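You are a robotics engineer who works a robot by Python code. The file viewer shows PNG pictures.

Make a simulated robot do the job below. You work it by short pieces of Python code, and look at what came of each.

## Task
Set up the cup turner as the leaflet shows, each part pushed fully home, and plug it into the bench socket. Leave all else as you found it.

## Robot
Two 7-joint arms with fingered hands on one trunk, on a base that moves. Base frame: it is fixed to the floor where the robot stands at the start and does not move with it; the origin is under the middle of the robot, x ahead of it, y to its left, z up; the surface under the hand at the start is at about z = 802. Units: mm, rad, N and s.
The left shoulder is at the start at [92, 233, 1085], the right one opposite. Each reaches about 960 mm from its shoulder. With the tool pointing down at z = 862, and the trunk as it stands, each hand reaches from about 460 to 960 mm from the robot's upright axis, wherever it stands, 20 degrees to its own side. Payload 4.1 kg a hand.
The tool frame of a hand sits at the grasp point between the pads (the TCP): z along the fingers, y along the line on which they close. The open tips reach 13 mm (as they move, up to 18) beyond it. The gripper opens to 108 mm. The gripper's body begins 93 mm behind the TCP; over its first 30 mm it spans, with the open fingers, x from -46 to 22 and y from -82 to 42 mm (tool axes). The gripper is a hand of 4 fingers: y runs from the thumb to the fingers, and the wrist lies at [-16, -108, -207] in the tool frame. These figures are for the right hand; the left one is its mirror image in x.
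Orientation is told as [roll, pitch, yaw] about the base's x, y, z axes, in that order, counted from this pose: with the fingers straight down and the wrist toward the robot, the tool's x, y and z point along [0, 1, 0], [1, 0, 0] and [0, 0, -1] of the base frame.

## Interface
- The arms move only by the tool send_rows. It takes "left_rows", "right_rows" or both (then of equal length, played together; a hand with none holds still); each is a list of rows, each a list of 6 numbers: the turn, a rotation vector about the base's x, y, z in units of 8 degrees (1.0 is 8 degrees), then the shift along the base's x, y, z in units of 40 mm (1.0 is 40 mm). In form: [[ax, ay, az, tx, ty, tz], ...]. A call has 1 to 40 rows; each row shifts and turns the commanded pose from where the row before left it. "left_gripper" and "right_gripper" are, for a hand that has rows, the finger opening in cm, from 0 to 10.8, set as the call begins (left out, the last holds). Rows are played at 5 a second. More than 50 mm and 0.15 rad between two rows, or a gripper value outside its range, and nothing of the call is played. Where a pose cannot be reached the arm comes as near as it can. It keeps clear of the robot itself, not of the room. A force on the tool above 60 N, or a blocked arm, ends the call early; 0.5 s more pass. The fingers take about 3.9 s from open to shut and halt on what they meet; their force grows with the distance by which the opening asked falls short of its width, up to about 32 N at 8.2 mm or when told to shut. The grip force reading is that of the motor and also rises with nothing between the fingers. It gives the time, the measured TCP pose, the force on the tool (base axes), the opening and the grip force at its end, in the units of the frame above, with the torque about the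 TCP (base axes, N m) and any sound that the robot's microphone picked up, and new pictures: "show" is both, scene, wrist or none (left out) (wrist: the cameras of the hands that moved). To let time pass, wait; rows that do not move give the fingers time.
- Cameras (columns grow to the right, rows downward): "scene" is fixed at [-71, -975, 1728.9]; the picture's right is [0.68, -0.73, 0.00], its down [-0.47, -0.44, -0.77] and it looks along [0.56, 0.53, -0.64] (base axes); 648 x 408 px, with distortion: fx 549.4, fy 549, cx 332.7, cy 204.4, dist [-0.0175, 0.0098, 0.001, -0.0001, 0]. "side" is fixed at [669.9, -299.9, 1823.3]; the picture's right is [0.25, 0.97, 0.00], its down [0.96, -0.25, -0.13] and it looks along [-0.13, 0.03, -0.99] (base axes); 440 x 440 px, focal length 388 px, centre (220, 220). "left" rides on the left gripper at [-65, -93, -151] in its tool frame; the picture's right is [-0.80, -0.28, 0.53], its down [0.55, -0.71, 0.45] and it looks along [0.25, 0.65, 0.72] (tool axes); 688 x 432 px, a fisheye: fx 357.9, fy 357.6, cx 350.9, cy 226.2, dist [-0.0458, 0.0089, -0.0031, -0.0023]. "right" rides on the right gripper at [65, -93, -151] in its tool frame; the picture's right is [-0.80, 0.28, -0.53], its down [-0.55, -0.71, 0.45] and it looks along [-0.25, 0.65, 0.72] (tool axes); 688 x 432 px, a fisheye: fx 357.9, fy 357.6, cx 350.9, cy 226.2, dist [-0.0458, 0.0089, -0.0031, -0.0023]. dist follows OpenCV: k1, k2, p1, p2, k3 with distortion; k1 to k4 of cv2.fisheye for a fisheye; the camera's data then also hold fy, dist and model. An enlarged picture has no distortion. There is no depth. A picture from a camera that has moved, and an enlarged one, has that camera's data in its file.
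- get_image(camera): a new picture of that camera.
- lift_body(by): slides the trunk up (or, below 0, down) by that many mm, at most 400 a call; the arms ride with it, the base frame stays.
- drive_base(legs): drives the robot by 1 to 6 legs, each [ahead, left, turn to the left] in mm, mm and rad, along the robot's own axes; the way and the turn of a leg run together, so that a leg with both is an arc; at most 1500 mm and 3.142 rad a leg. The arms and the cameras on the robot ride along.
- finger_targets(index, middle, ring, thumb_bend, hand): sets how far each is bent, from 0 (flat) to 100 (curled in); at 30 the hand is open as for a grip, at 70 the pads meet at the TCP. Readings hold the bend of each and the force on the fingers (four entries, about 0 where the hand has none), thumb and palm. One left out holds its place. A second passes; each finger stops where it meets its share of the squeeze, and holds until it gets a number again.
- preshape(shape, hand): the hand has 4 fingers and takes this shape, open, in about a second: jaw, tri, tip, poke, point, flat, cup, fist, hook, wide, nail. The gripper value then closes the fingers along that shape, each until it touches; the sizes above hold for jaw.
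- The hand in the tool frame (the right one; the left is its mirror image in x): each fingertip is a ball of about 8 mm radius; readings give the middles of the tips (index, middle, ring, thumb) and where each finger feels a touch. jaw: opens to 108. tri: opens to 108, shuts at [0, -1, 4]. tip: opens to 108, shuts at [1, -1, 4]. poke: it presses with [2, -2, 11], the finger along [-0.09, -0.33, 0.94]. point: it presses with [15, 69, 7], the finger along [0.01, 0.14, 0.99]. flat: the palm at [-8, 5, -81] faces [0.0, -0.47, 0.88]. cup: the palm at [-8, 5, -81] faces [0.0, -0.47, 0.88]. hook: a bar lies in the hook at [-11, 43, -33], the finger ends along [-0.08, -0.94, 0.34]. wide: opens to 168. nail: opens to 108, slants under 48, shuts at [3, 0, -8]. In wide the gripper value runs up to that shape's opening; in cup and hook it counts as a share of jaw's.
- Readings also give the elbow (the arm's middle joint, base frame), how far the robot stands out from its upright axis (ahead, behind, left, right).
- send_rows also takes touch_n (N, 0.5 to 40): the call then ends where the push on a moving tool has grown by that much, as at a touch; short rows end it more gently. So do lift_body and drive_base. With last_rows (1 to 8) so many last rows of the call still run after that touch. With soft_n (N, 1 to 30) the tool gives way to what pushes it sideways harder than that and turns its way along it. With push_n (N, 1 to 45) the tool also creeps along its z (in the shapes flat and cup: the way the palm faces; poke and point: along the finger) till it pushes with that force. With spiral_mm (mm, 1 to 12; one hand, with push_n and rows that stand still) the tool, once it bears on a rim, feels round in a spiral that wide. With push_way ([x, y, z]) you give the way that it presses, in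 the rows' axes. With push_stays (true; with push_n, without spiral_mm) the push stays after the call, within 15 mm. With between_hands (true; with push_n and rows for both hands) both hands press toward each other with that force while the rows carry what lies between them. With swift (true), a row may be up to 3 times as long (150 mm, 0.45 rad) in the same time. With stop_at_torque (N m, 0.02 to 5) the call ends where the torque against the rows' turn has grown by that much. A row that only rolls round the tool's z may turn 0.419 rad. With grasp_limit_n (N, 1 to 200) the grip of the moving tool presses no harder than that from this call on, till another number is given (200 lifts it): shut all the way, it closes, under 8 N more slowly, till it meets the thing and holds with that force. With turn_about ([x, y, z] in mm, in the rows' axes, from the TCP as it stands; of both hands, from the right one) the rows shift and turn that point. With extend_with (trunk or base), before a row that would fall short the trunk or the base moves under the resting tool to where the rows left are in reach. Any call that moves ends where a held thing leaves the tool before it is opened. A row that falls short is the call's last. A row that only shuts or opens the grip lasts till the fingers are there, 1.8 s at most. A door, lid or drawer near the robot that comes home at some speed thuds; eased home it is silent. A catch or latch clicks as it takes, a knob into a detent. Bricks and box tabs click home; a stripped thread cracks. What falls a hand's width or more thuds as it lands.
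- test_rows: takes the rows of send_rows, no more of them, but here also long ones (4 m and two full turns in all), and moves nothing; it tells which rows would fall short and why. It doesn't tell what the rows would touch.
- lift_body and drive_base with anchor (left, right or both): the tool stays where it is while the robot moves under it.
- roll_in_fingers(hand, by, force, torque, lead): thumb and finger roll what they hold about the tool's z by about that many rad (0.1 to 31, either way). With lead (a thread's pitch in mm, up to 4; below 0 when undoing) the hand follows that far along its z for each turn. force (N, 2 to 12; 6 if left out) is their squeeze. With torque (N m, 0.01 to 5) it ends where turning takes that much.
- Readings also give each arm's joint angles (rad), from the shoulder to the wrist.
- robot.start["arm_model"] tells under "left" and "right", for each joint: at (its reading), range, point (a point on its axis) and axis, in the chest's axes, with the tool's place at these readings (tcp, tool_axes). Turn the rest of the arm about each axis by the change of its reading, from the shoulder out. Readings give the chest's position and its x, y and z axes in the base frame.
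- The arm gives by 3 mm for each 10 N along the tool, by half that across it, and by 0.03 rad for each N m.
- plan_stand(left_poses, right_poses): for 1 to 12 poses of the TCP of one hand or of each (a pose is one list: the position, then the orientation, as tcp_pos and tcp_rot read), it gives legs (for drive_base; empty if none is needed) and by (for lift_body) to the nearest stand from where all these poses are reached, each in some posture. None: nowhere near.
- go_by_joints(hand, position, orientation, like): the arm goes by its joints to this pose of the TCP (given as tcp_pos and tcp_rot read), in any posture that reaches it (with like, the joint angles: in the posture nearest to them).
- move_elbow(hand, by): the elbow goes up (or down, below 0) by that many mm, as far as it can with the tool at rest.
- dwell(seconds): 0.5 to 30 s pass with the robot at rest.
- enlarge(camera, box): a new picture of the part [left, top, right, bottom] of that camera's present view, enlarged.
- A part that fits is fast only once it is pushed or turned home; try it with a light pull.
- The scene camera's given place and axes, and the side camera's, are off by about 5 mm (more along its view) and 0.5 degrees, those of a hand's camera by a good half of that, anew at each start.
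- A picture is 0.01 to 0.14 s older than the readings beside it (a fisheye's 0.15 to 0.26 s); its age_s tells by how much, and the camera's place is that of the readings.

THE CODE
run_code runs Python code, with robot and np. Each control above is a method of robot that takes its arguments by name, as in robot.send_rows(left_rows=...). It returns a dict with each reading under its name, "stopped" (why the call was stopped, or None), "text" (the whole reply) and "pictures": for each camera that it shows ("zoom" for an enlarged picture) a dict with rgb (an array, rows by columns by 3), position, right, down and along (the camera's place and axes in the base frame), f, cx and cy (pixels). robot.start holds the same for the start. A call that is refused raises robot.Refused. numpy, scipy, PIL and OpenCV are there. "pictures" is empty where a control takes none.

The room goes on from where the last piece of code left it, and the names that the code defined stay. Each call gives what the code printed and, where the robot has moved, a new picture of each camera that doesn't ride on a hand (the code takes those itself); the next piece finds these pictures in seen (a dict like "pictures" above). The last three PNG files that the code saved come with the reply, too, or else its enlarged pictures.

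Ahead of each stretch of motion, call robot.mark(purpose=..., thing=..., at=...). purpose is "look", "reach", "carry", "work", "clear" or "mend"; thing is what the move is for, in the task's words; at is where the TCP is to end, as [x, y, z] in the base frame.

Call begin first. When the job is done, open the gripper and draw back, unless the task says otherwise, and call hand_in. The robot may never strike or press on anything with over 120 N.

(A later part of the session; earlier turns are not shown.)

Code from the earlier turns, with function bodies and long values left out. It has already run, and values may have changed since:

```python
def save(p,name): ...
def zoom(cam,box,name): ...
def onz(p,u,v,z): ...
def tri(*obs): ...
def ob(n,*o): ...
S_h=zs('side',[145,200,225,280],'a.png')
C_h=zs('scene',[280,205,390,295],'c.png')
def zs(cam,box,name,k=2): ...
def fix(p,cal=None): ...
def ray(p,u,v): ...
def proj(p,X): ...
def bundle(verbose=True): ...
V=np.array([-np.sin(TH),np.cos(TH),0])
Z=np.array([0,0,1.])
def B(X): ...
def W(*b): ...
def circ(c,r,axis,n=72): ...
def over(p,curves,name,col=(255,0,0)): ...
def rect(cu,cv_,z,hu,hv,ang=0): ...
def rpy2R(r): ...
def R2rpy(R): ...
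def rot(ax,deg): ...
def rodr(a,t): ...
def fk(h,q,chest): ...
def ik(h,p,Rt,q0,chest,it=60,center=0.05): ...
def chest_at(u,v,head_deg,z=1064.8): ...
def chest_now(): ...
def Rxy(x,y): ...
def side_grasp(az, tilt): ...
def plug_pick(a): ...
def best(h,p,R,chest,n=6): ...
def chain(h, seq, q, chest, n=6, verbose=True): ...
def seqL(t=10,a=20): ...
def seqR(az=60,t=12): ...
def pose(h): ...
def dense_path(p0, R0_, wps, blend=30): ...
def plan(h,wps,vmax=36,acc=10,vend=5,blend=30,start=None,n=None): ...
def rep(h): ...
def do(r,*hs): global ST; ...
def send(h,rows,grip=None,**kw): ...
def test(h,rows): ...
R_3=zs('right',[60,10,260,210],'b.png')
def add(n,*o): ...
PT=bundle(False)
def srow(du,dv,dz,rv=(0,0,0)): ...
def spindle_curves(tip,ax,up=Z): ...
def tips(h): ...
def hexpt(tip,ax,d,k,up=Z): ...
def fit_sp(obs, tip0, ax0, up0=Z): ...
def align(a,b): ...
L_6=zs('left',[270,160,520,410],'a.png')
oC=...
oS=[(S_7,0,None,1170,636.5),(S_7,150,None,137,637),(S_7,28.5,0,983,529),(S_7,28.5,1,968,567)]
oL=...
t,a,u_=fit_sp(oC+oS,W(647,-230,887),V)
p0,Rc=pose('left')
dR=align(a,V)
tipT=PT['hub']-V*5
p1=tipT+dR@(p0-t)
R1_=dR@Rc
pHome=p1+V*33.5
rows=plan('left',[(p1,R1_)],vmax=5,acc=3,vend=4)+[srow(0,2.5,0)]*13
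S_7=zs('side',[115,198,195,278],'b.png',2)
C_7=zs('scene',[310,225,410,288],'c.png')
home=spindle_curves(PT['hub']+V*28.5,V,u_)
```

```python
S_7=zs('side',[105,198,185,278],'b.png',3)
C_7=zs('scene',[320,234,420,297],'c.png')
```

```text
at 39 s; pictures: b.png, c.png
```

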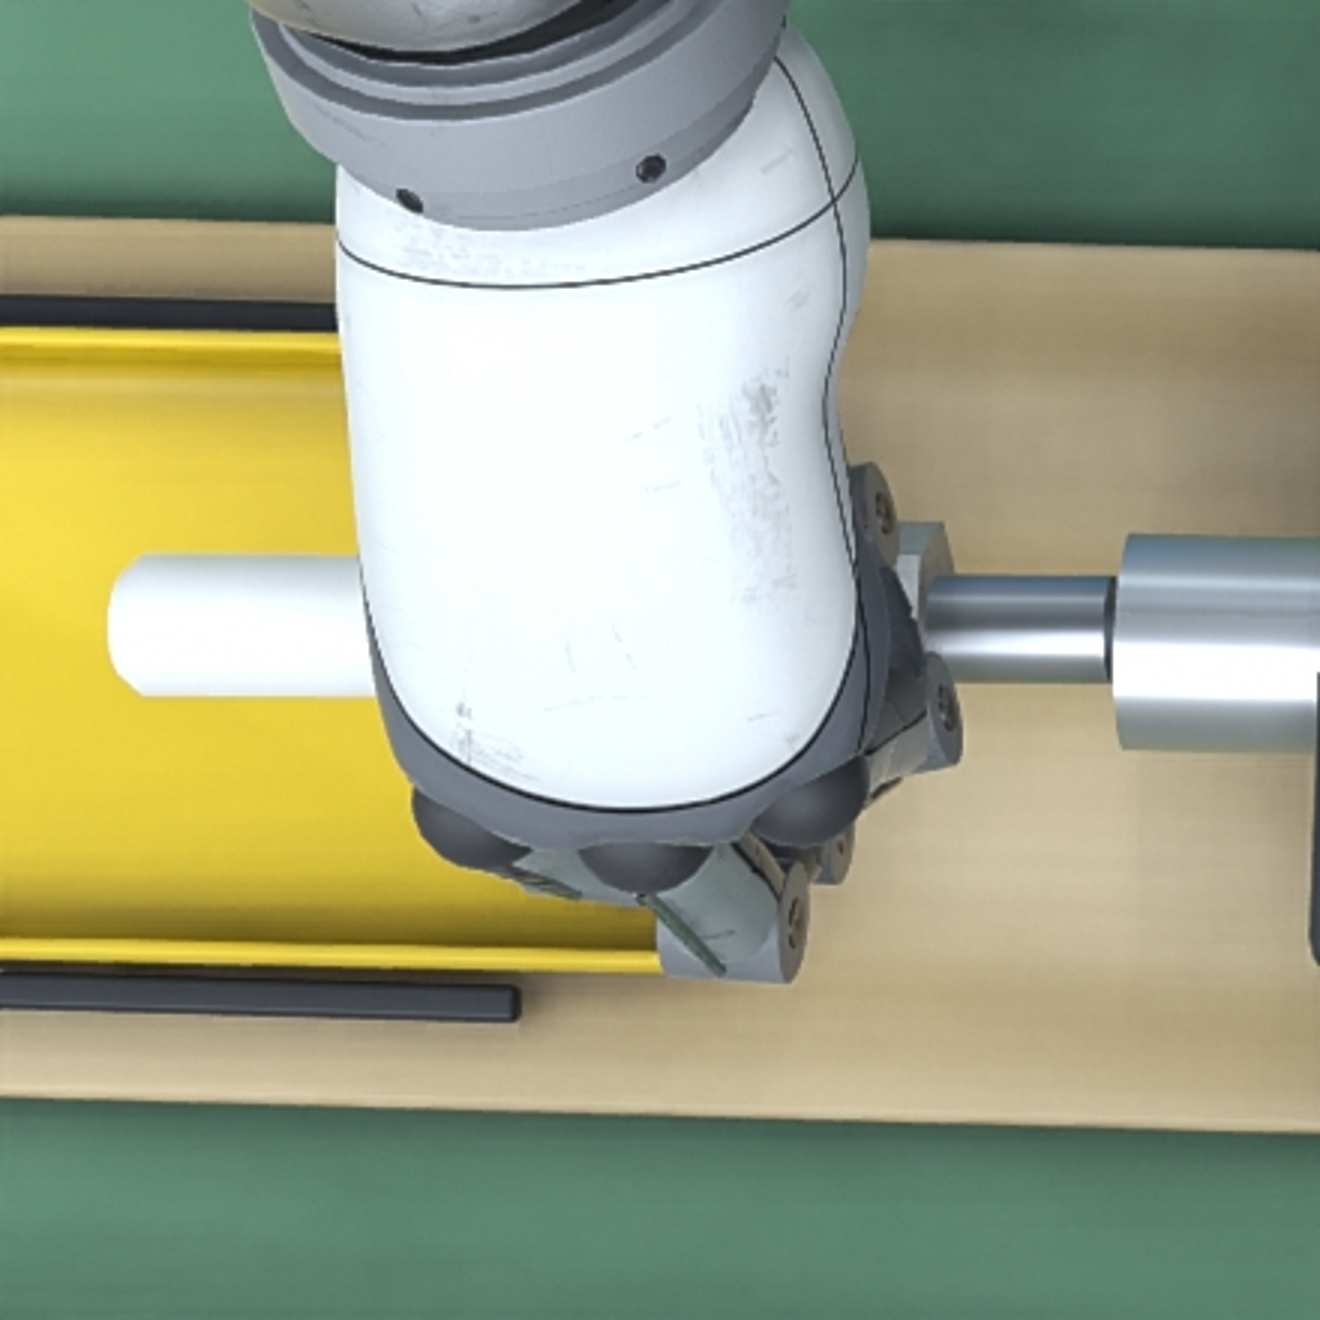

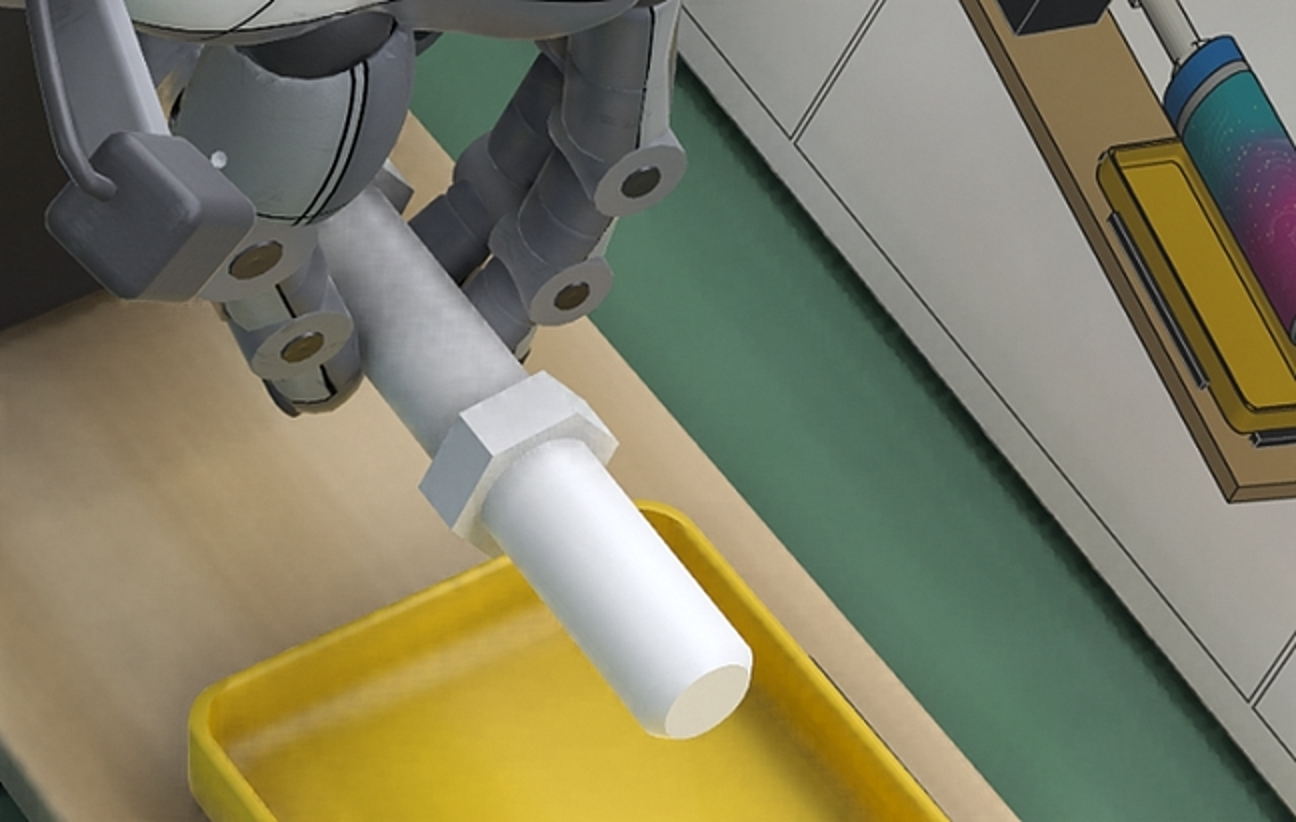

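```python
oC=[(C_7,90,1,460,414),(C_7,90,2,542,371),(C_7,90,0,419,488),(C_7,100,1,493,457),(C_7,100,0,451,530),(C_7,100,3,618,444),(C_7,150,None,707,701),(C_7,38.5,3,413,191)]
oS=[(S_7,2.3,None,1112,630),(S_7,150,None,122,624),(S_7,28.5,0,943,522),(S_7,28.5,1,921,556)]
t,a,u_=fit_sp(oC+oS,W(647,-215,887),V)
print(B(tri((S_h,311,405.5),(C_h,666.5,335))[0]),B(PT['hub']))
over(C_7,spindle_curves(t,a,u_),'c.png');over(S_7,spindle_curves(t,a,u_)+[circ(PT['hub'],16,V)],'b.png')
over(R_3,[circ(PT['hub'],16,V),circ(PT['hub'],10,V),circ(PT['hub']+V*3,8,V)],'a.png')
```

```text
fit [ 646.84 -214.63  890.82] [-0.93 57.17  3.69] [-5.73 -3.76 56.89] res 3.0
[ 648.12 -215.46  886.67] [ 647.93 -215.29  886.59]
at 39 s; pictures: c.png, b.png, a.png
```

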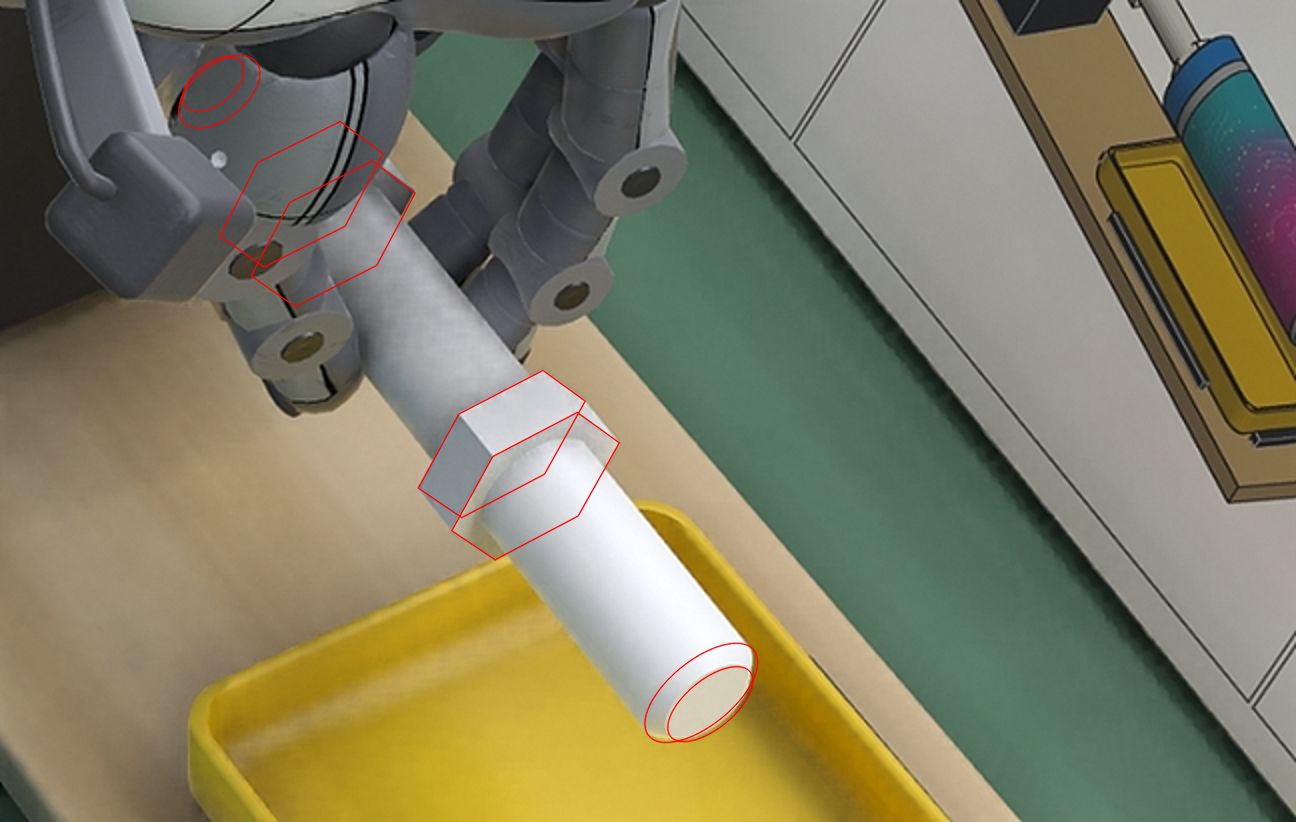

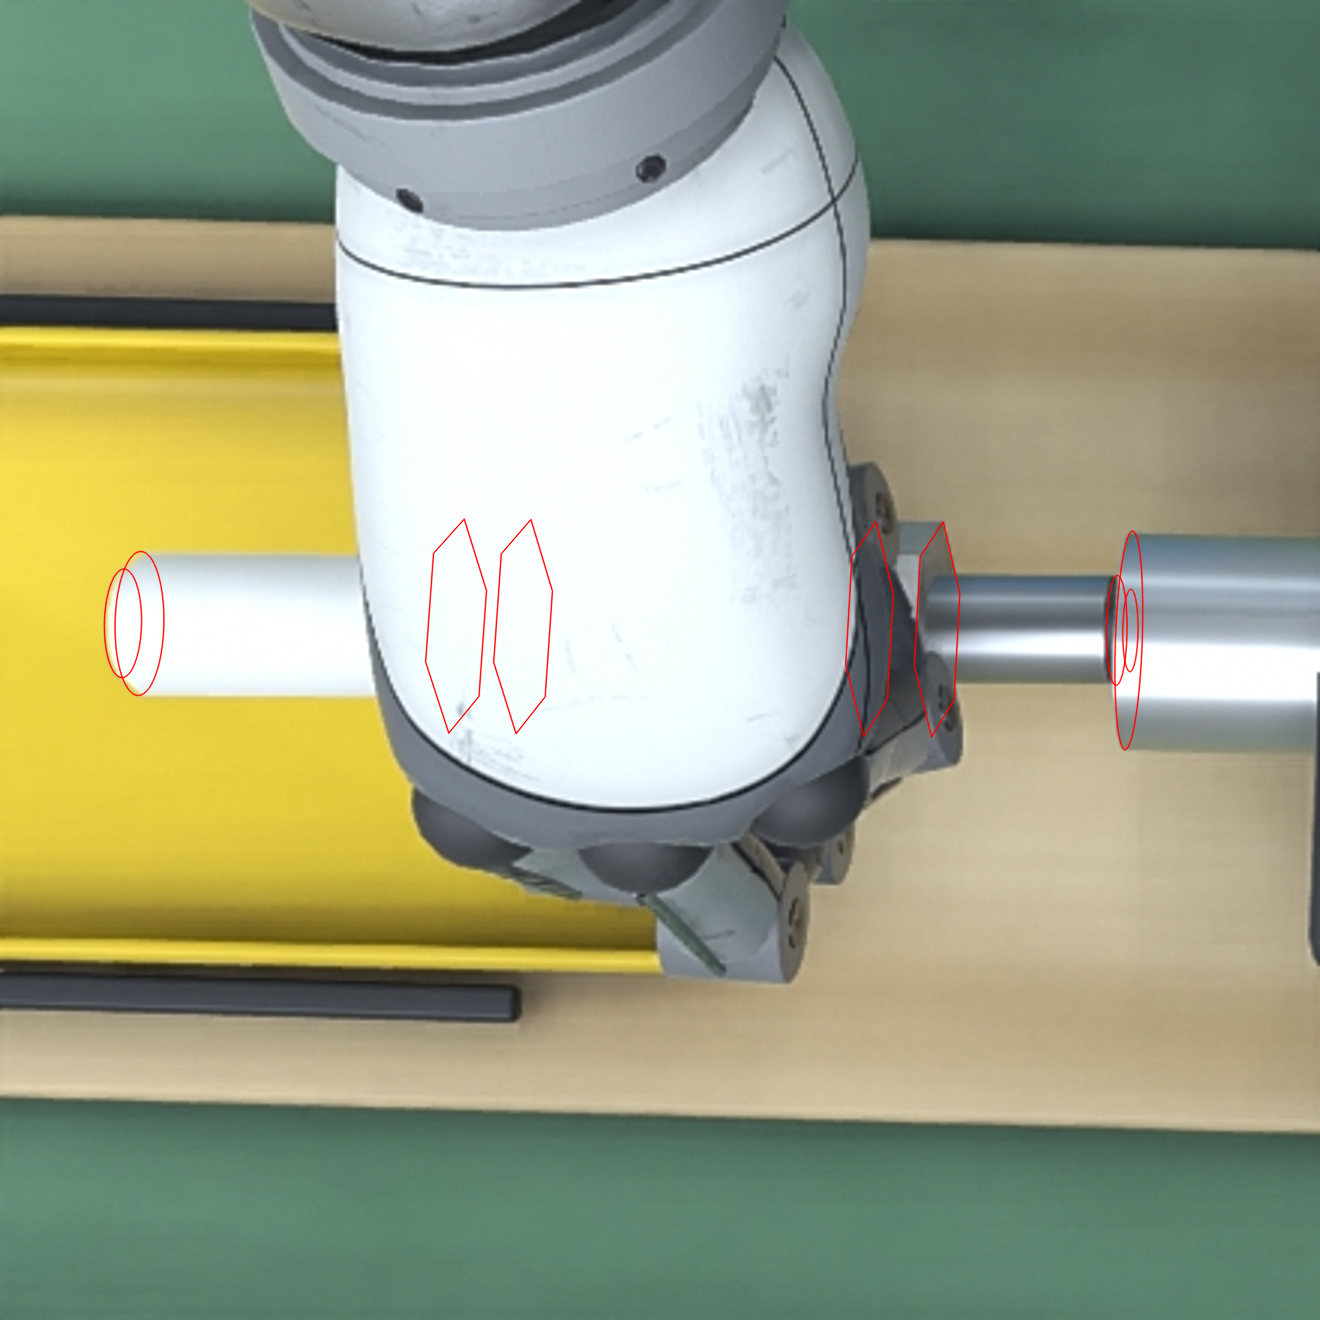

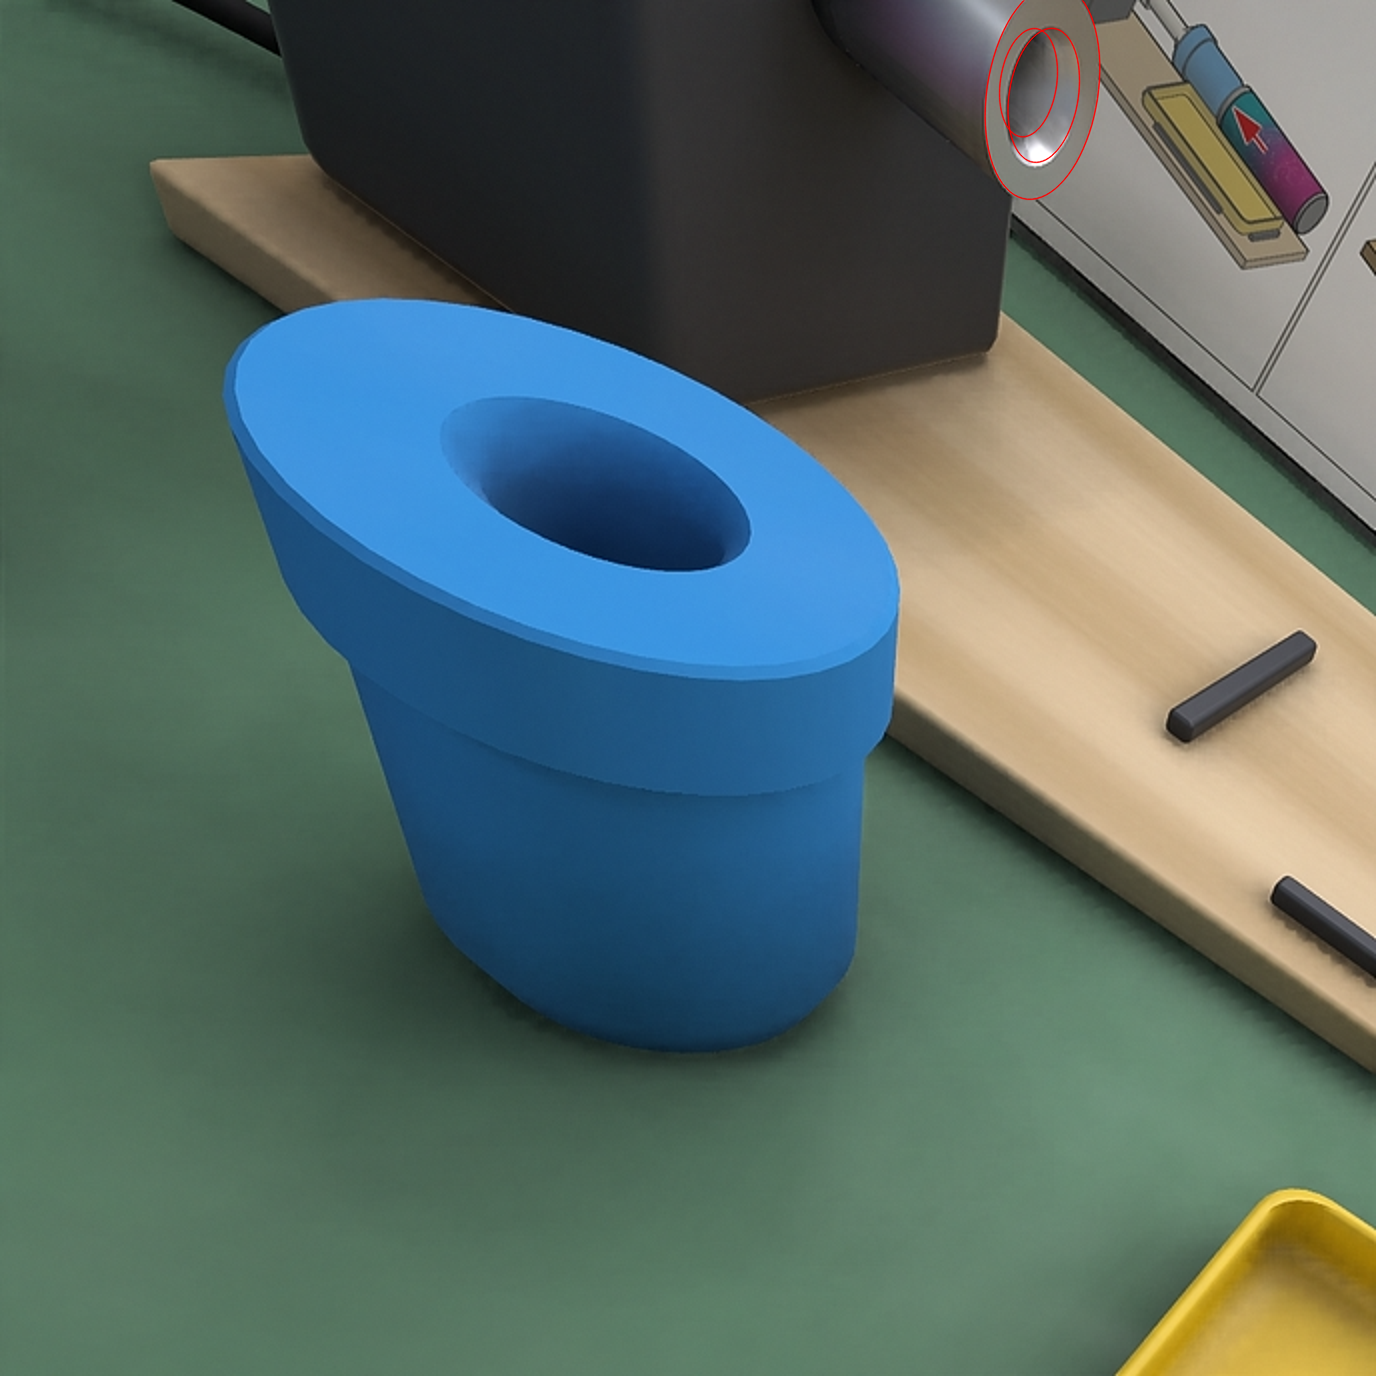

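```python
p0,Rc=pose('left'); dR=align(a,V)
HUB=W(648.1,-215.4,886.65)
p1=HUB-V*0.5+dR@(p0-t); R1_=dR@Rc; print(B(p1))
rows=[srow(0,-1,0)]+plan('left',[(p1,R1_)],vmax=8,acc=8,vend=5,start=(p0-V,Rc))+[srow(0,1.5,0)]*4
r=send('left',rows,touch_n=6)
S_7=zs('side',[105,198,185,278],'b.png',3)
C_7=zs('scene',[320,234,420,297],'c.png')
dv=(pose('left')[0]-p1)@V-0.5; print(dv)
exp=spindle_curves(HUB+V*dv,V,u_)
over(S_7,exp,'b.png');over(C_7,exp,'c.png')
```

```text
[ 644.83 -272.63  887.39]
left bench [ 644.3 -271.8  887.8] rot rel RD [2.6 0.  2. ] F [ 0.6 -2.8 -0.9] T [ 0.03 -0.01 -0.02] w 12.6 gf 32.4 ff [15.5, 17.7, 0.0, 0.0, 29.3, 0.0] 
   q [1.559, 0.602, -1.417, 1.812, 1.028, -1.709, 1.948] elbow [ 566.   74. 1112.] tips [[-11.3, 12.7, 4.0], [12.9, 13.5, 4.3], [27.7, -5.1, -72.0], [-0.1, -15.3, 2.4]] stopped stopped in row 8 (left hand): the force on the tool changed by as much as was asked; the commanded pose now lies on the row's line, as far along as the tool got t 40.8
   >> left_touch: [[-11.2, 9.5, 1.9], [14.3, 9.7, 2.5], -, [0.5, -9.5, 0.9]] | left joints allow a turn about the tool's z of: [3.316, -1.92] | stopped in row 8 (left hand): the force on the tool changed by as much as was asked; the commanded pose now lies on the row's line, as far along as the tool got
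0.3232552444796285
at 41 s; pictures: scene, side, b.png, c.png
```

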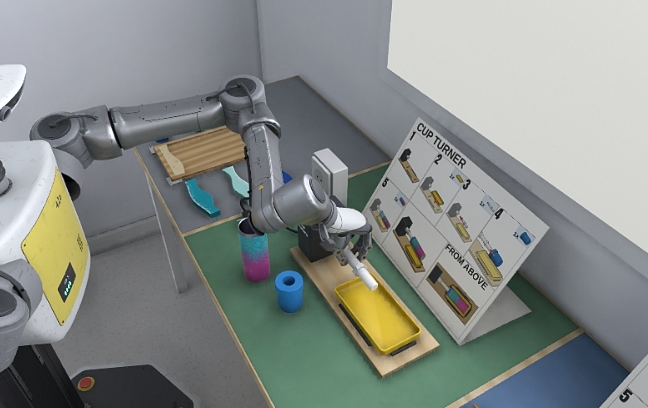

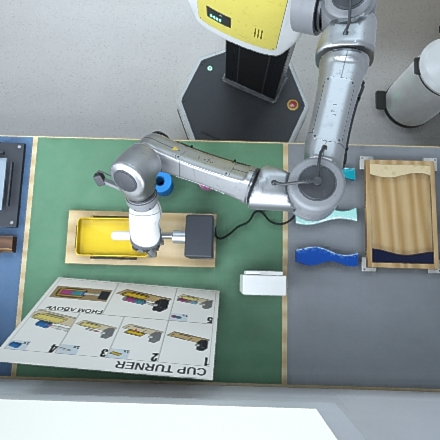

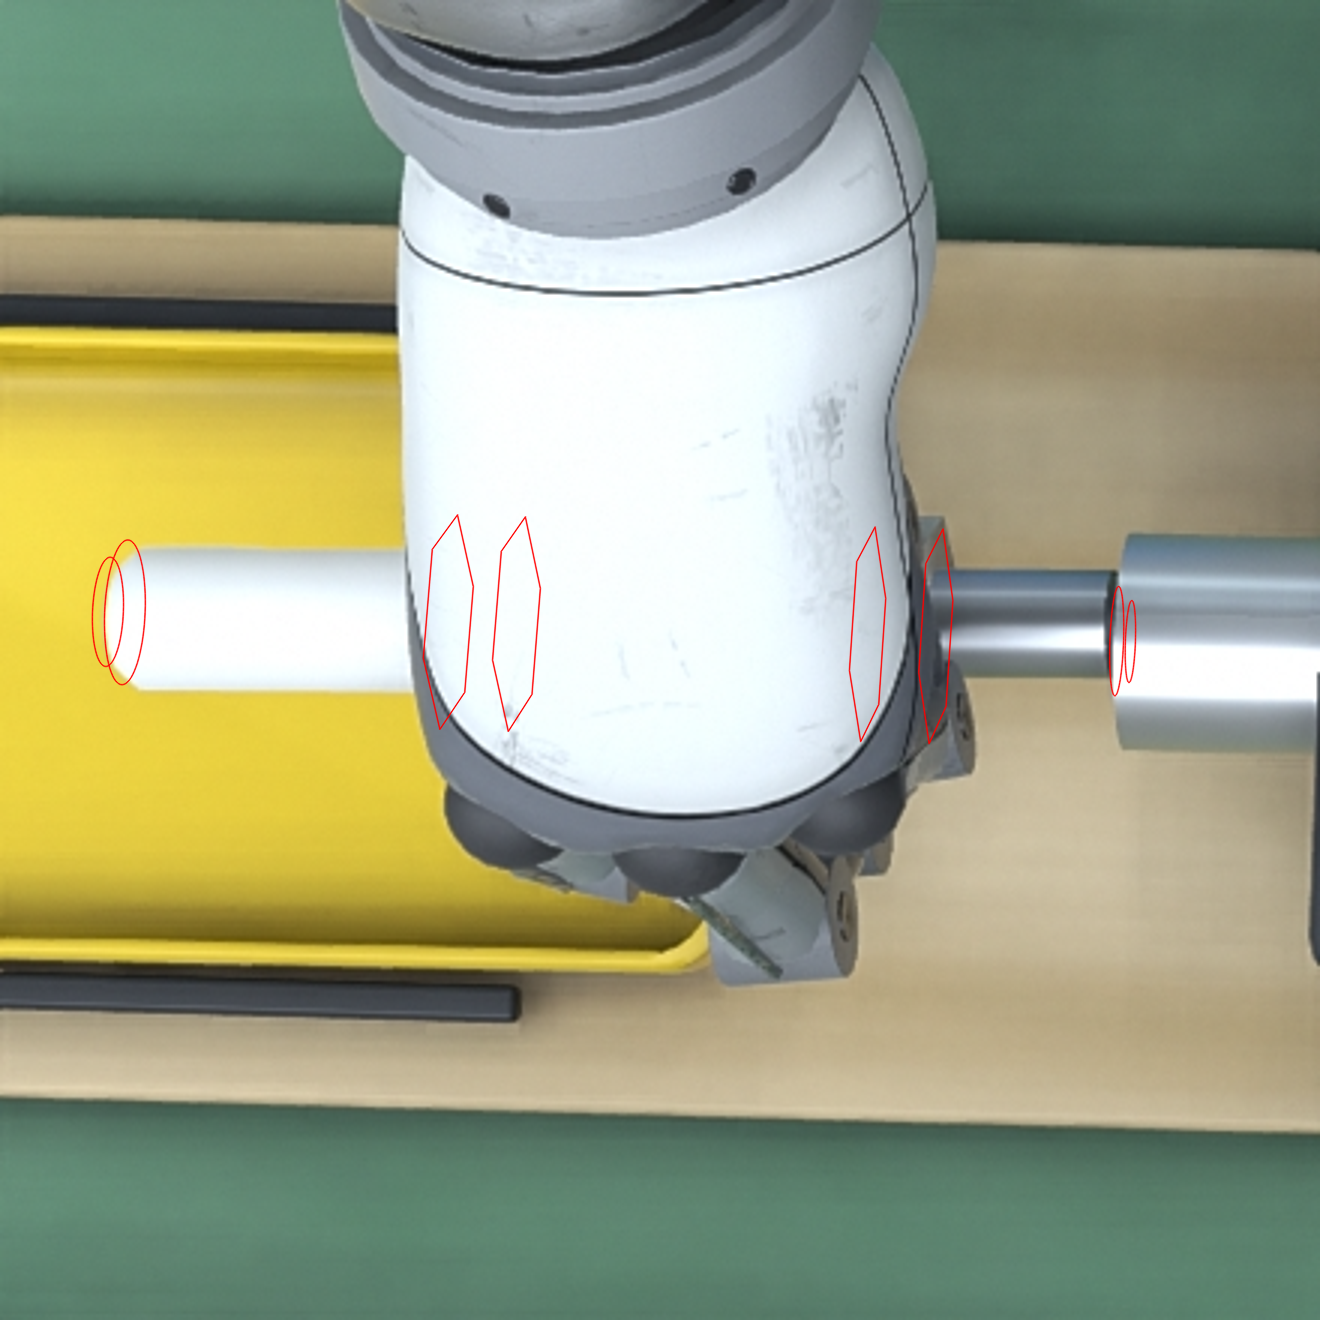

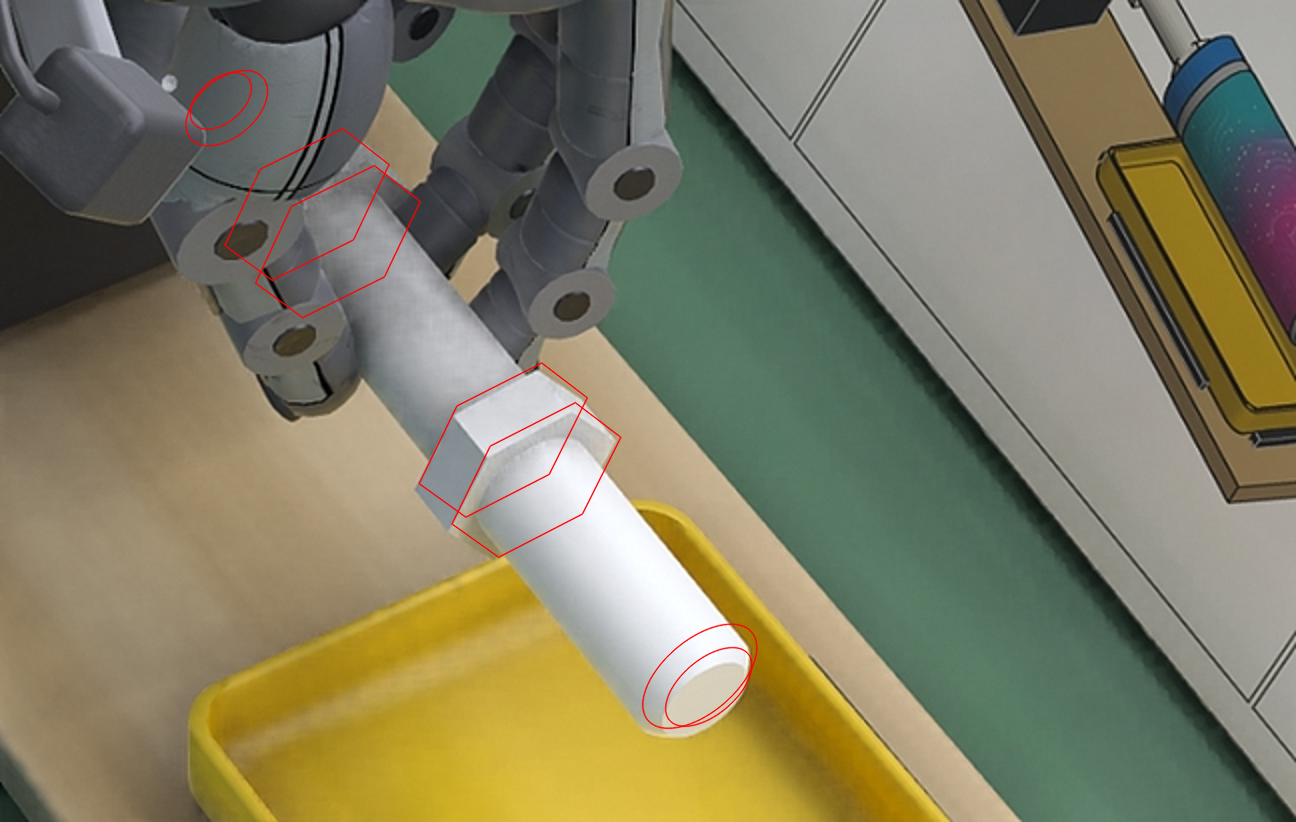

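```python
oC=[(C_7,90,1,454,414),(C_7,90,2,536,370),(C_7,90,0,415,490),(C_7,100,1,487,457),(C_7,100,0,448,531),(C_7,100,3,614,440),(C_7,150,None,703,699)]
oS=[(S_7,2.8,None,1112,624),(S_7,150,None,119,618),(S_7,28.5,0,944,517)]
t,a,u_=fit_sp(oC+oS,W(647,-215,887),V)
robot.mark(purpose='mend',thing='spindle',at=(pose('left')[0]-V*4).round(1).tolist())
r=send('left',[srow(0.6,-2,-0.5)]*2)
S_7=zs('side',[105,198,185,278],'b.png',3)
C_7=zs('scene',[320,234,420,297],'c.png')
L_7=zs('left',[200,150,500,432],'a.png')
```

```text
fit [ 645.98 -214.6   889.69] [-0.97 57.23  2.72] [-6.78 -2.81 56.83] res 3.8
left bench [ 646.4 -275.1  887.9] rot rel RD [2.7 0.  2. ] F [ 0.1 -0.2 -0.7] T [ 0.03  0.01 -0.01] w 12.8 gf 32.1 ff [15.9, 15.3, 0.0, 0.0, 29.6, 0.0] 
   q [1.56, 0.593, -1.419, 1.799, 1.028, -1.707, 1.943] elbow [ 567.   75. 1109.] tips [[-11.3, 12.7, 4.0], [13.5, 13.1, 3.3], [27.7, -5.1, -72.0], [-0.1, -15.3, 2.4]] stopped None t 41.7
   >> left_touch: [[-10.9, 8.5, 1.9], [12.5, 9.4, 3.0], -, [-0.2, -10.1, 1.3]] | left joints allow a turn about the tool's z of: [3.142, -1.745]
at 42 s; pictures: scene, side, b.png, c.png, a.png
```

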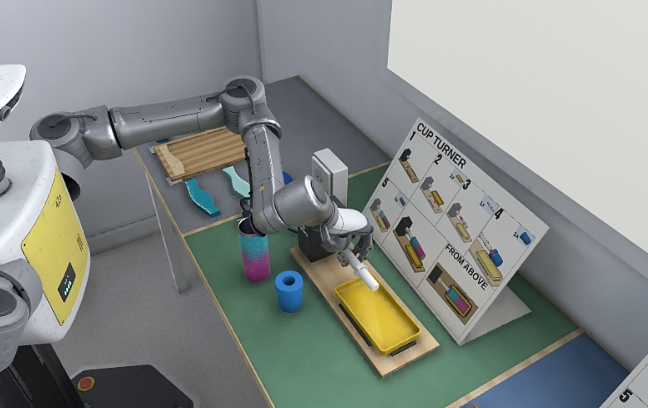

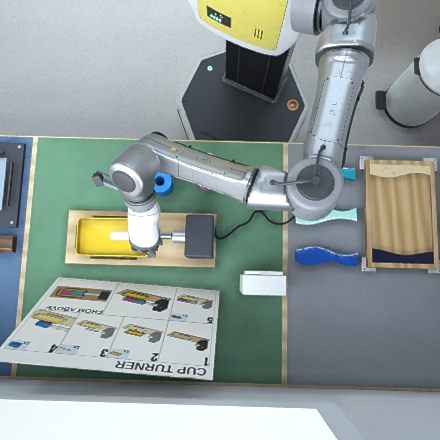

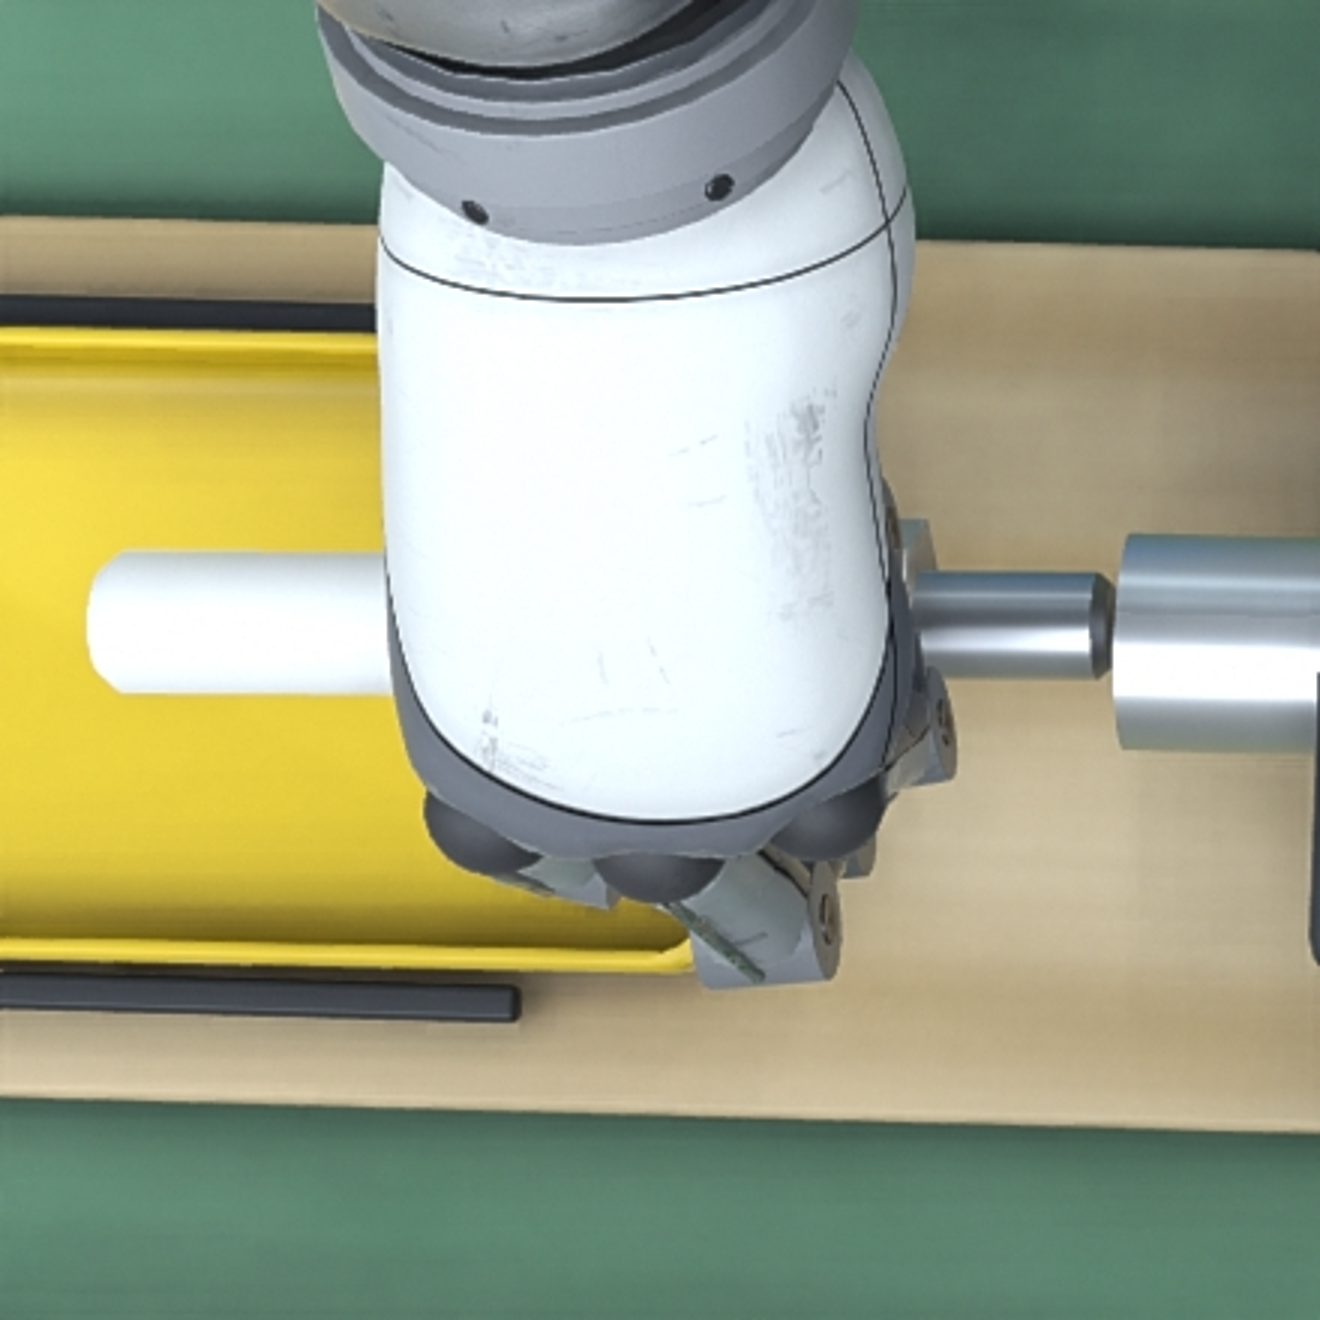

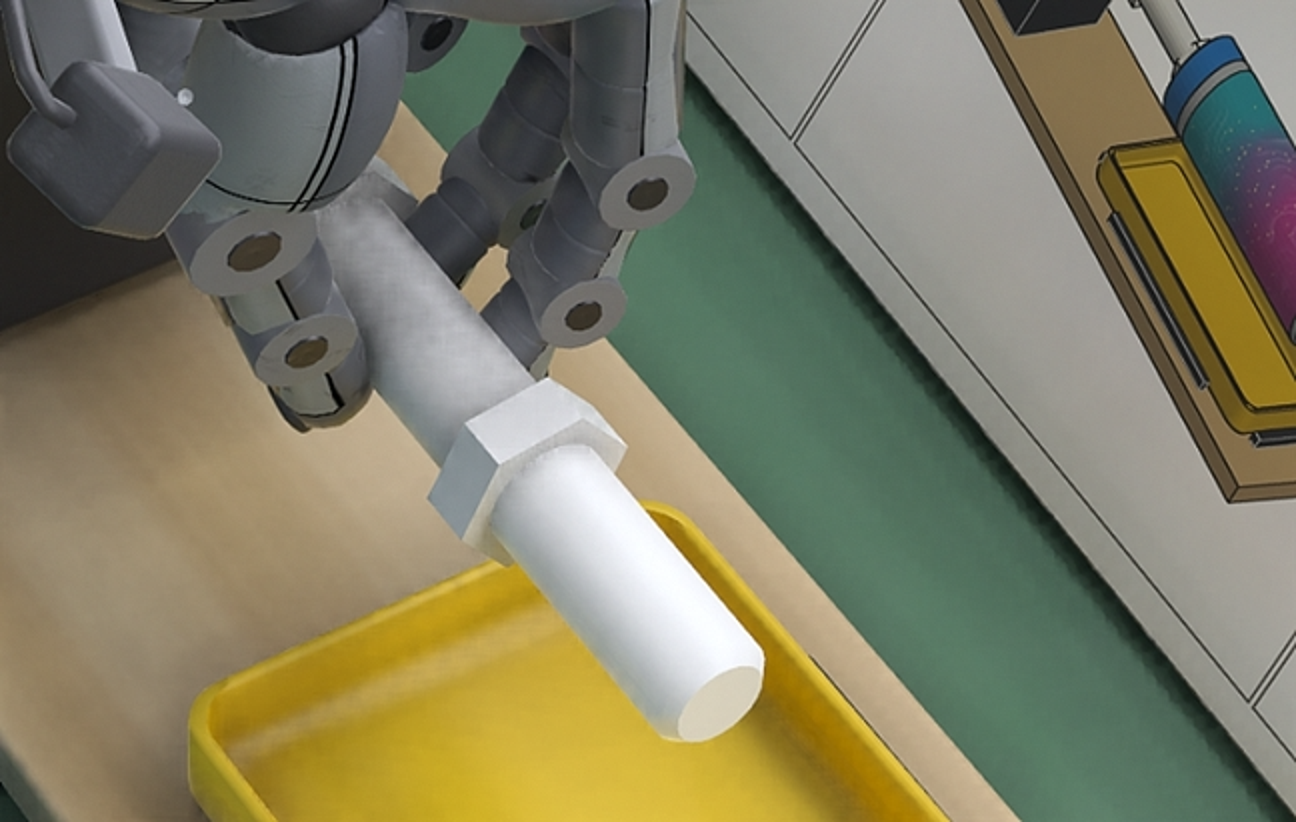

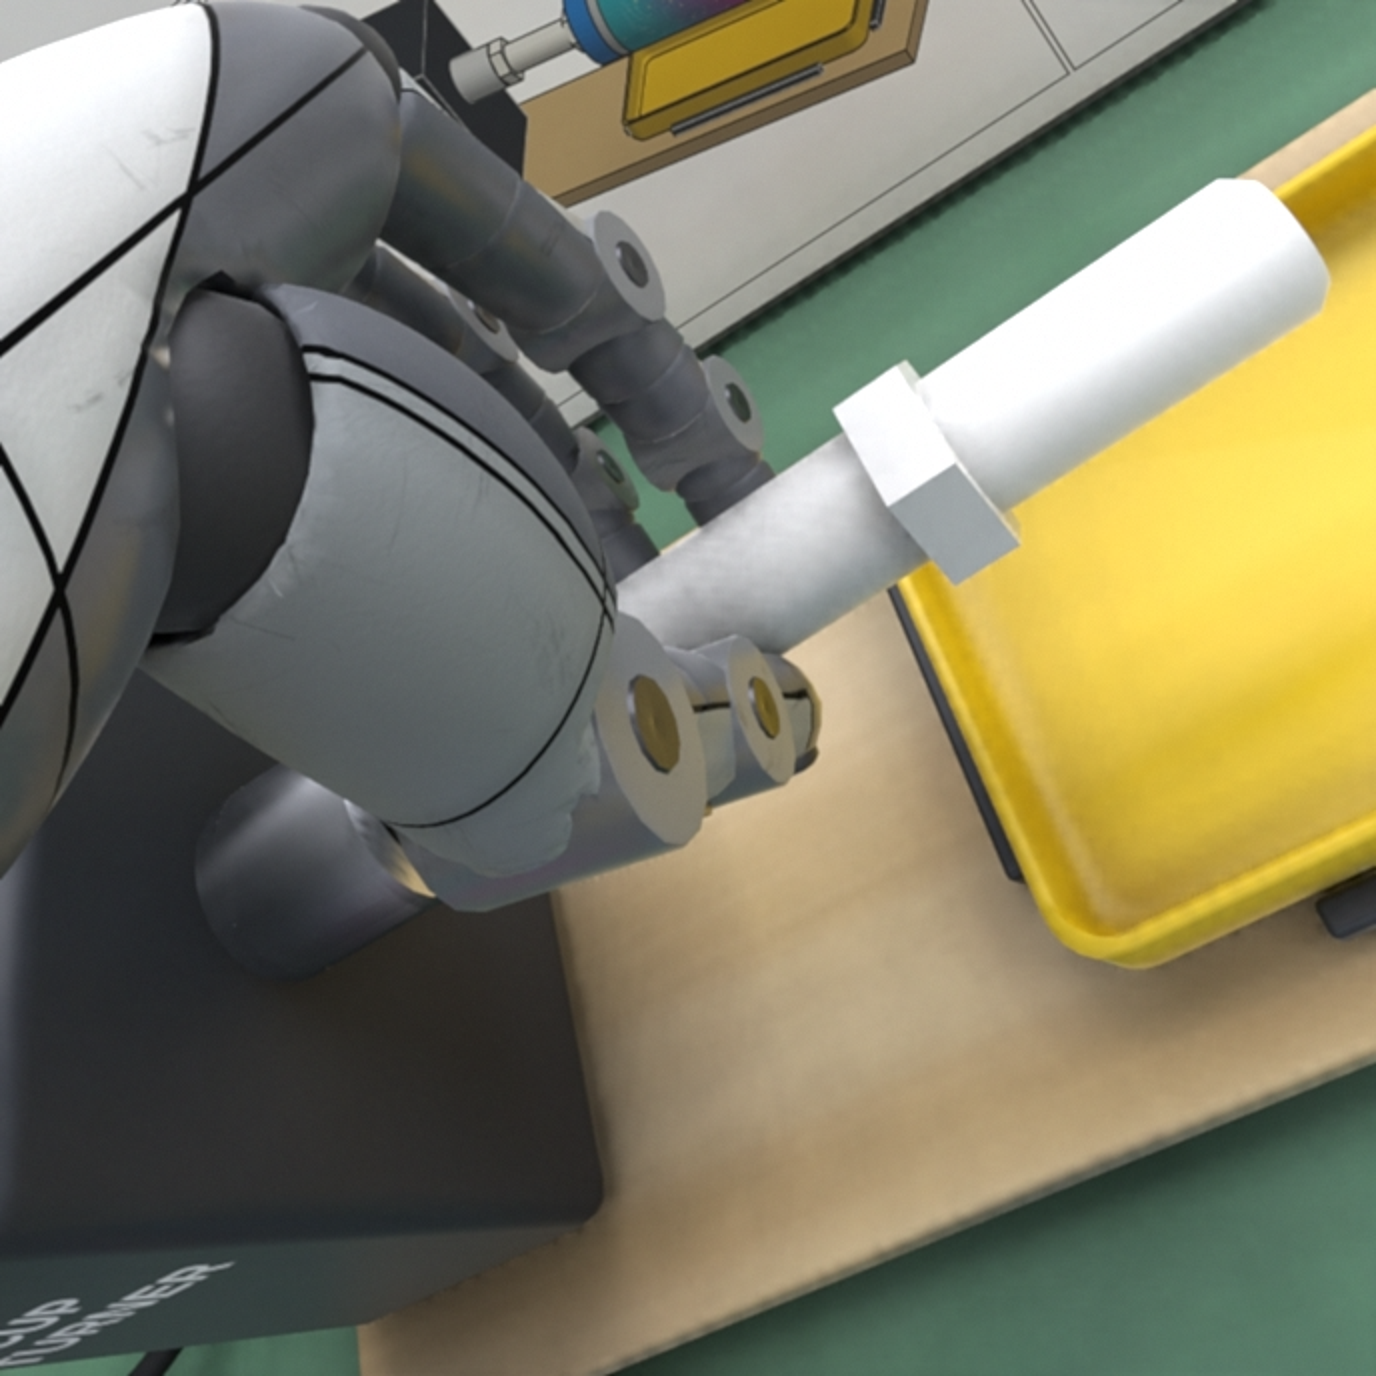

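```python
oC=[(C_7,90,1,466,422),(C_7,90,2,549,378),(C_7,90,0,427,498),(C_7,100,1,499,464),(C_7,100,0,461,539),(C_7,100,3,627,447),(C_7,150,None,719,703)]
oS=[(S_7,2.8,None,1096,626),(S_7,150,None,100,622),(S_7,28.5,0,928,520)]
t,a,u_=fit_sp(oC+oS,W(647,-215,887),V)
p0,Rc=pose('left'); dR=align(a,V)
g=(HUB-t)@V
p1=HUB-V*g-Z*0.3+dR@(p0-t); R1_=dR@Rc; print(B(p1))
pHome=p1+V*(g+28.5)
robot.mark(purpose='work',thing='spindle',at=pHome.round(1).tolist())
rows=plan('left',[(p1,R1_)],vmax=6,acc=6,vend=4)+[srow(0,0.8,0)]+[srow(0,1.5,0)]*8
r=send('left',rows,touch_n=8)
S_7=zs('side',[105,198,185,278],'b.png',3)
C_7=zs('scene',[320,234,420,297],'c.png')
dv=(pose('left')[0]-p1)@V-g; print(dv)
exp=spindle_curves(HUB+V*dv,V,u_)
over(S_7,exp,'b.png');over(C_7,exp,'c.png')
```

```text
fit [ 646.28 -217.08  888.23] [-1.23 57.26  1.79] [-6.51 -1.92 56.9 ] res 2.5
[ 646.97 -275.02  887.83]
left bench [ 648.5 -261.7  886.9] rot rel RD [1.2 0.  1.1] F [-0.6  0.4 -0.7] T [ 0.01  0.03 -0.02] w 13.3 gf 32.2 ff [13.2, 11.9, 0.1, 0.1, 26.5, 0.1] 
   q [1.538, 0.642, -1.408, 1.857, 1.002, -1.684, 1.948] elbow [ 570.   94. 1104.] tips [[-8.2, 12.7, 2.5], [8.9, 12.5, 2.7], [27.7, -5.1, -72.0], [-0.3, -13.1, 2.5]] stopped None t 44.6
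   >> left_touch: [[-7.8, 9.7, 0.0], [9.0, 9.2, 0.9], -, [-0.3, -9.5, -1.5]] | left joints allow a turn about the tool's z of: [3.316, -1.92]
11.688807871912275
at 45 s; pictures: scene, side, b.png, c.png
```

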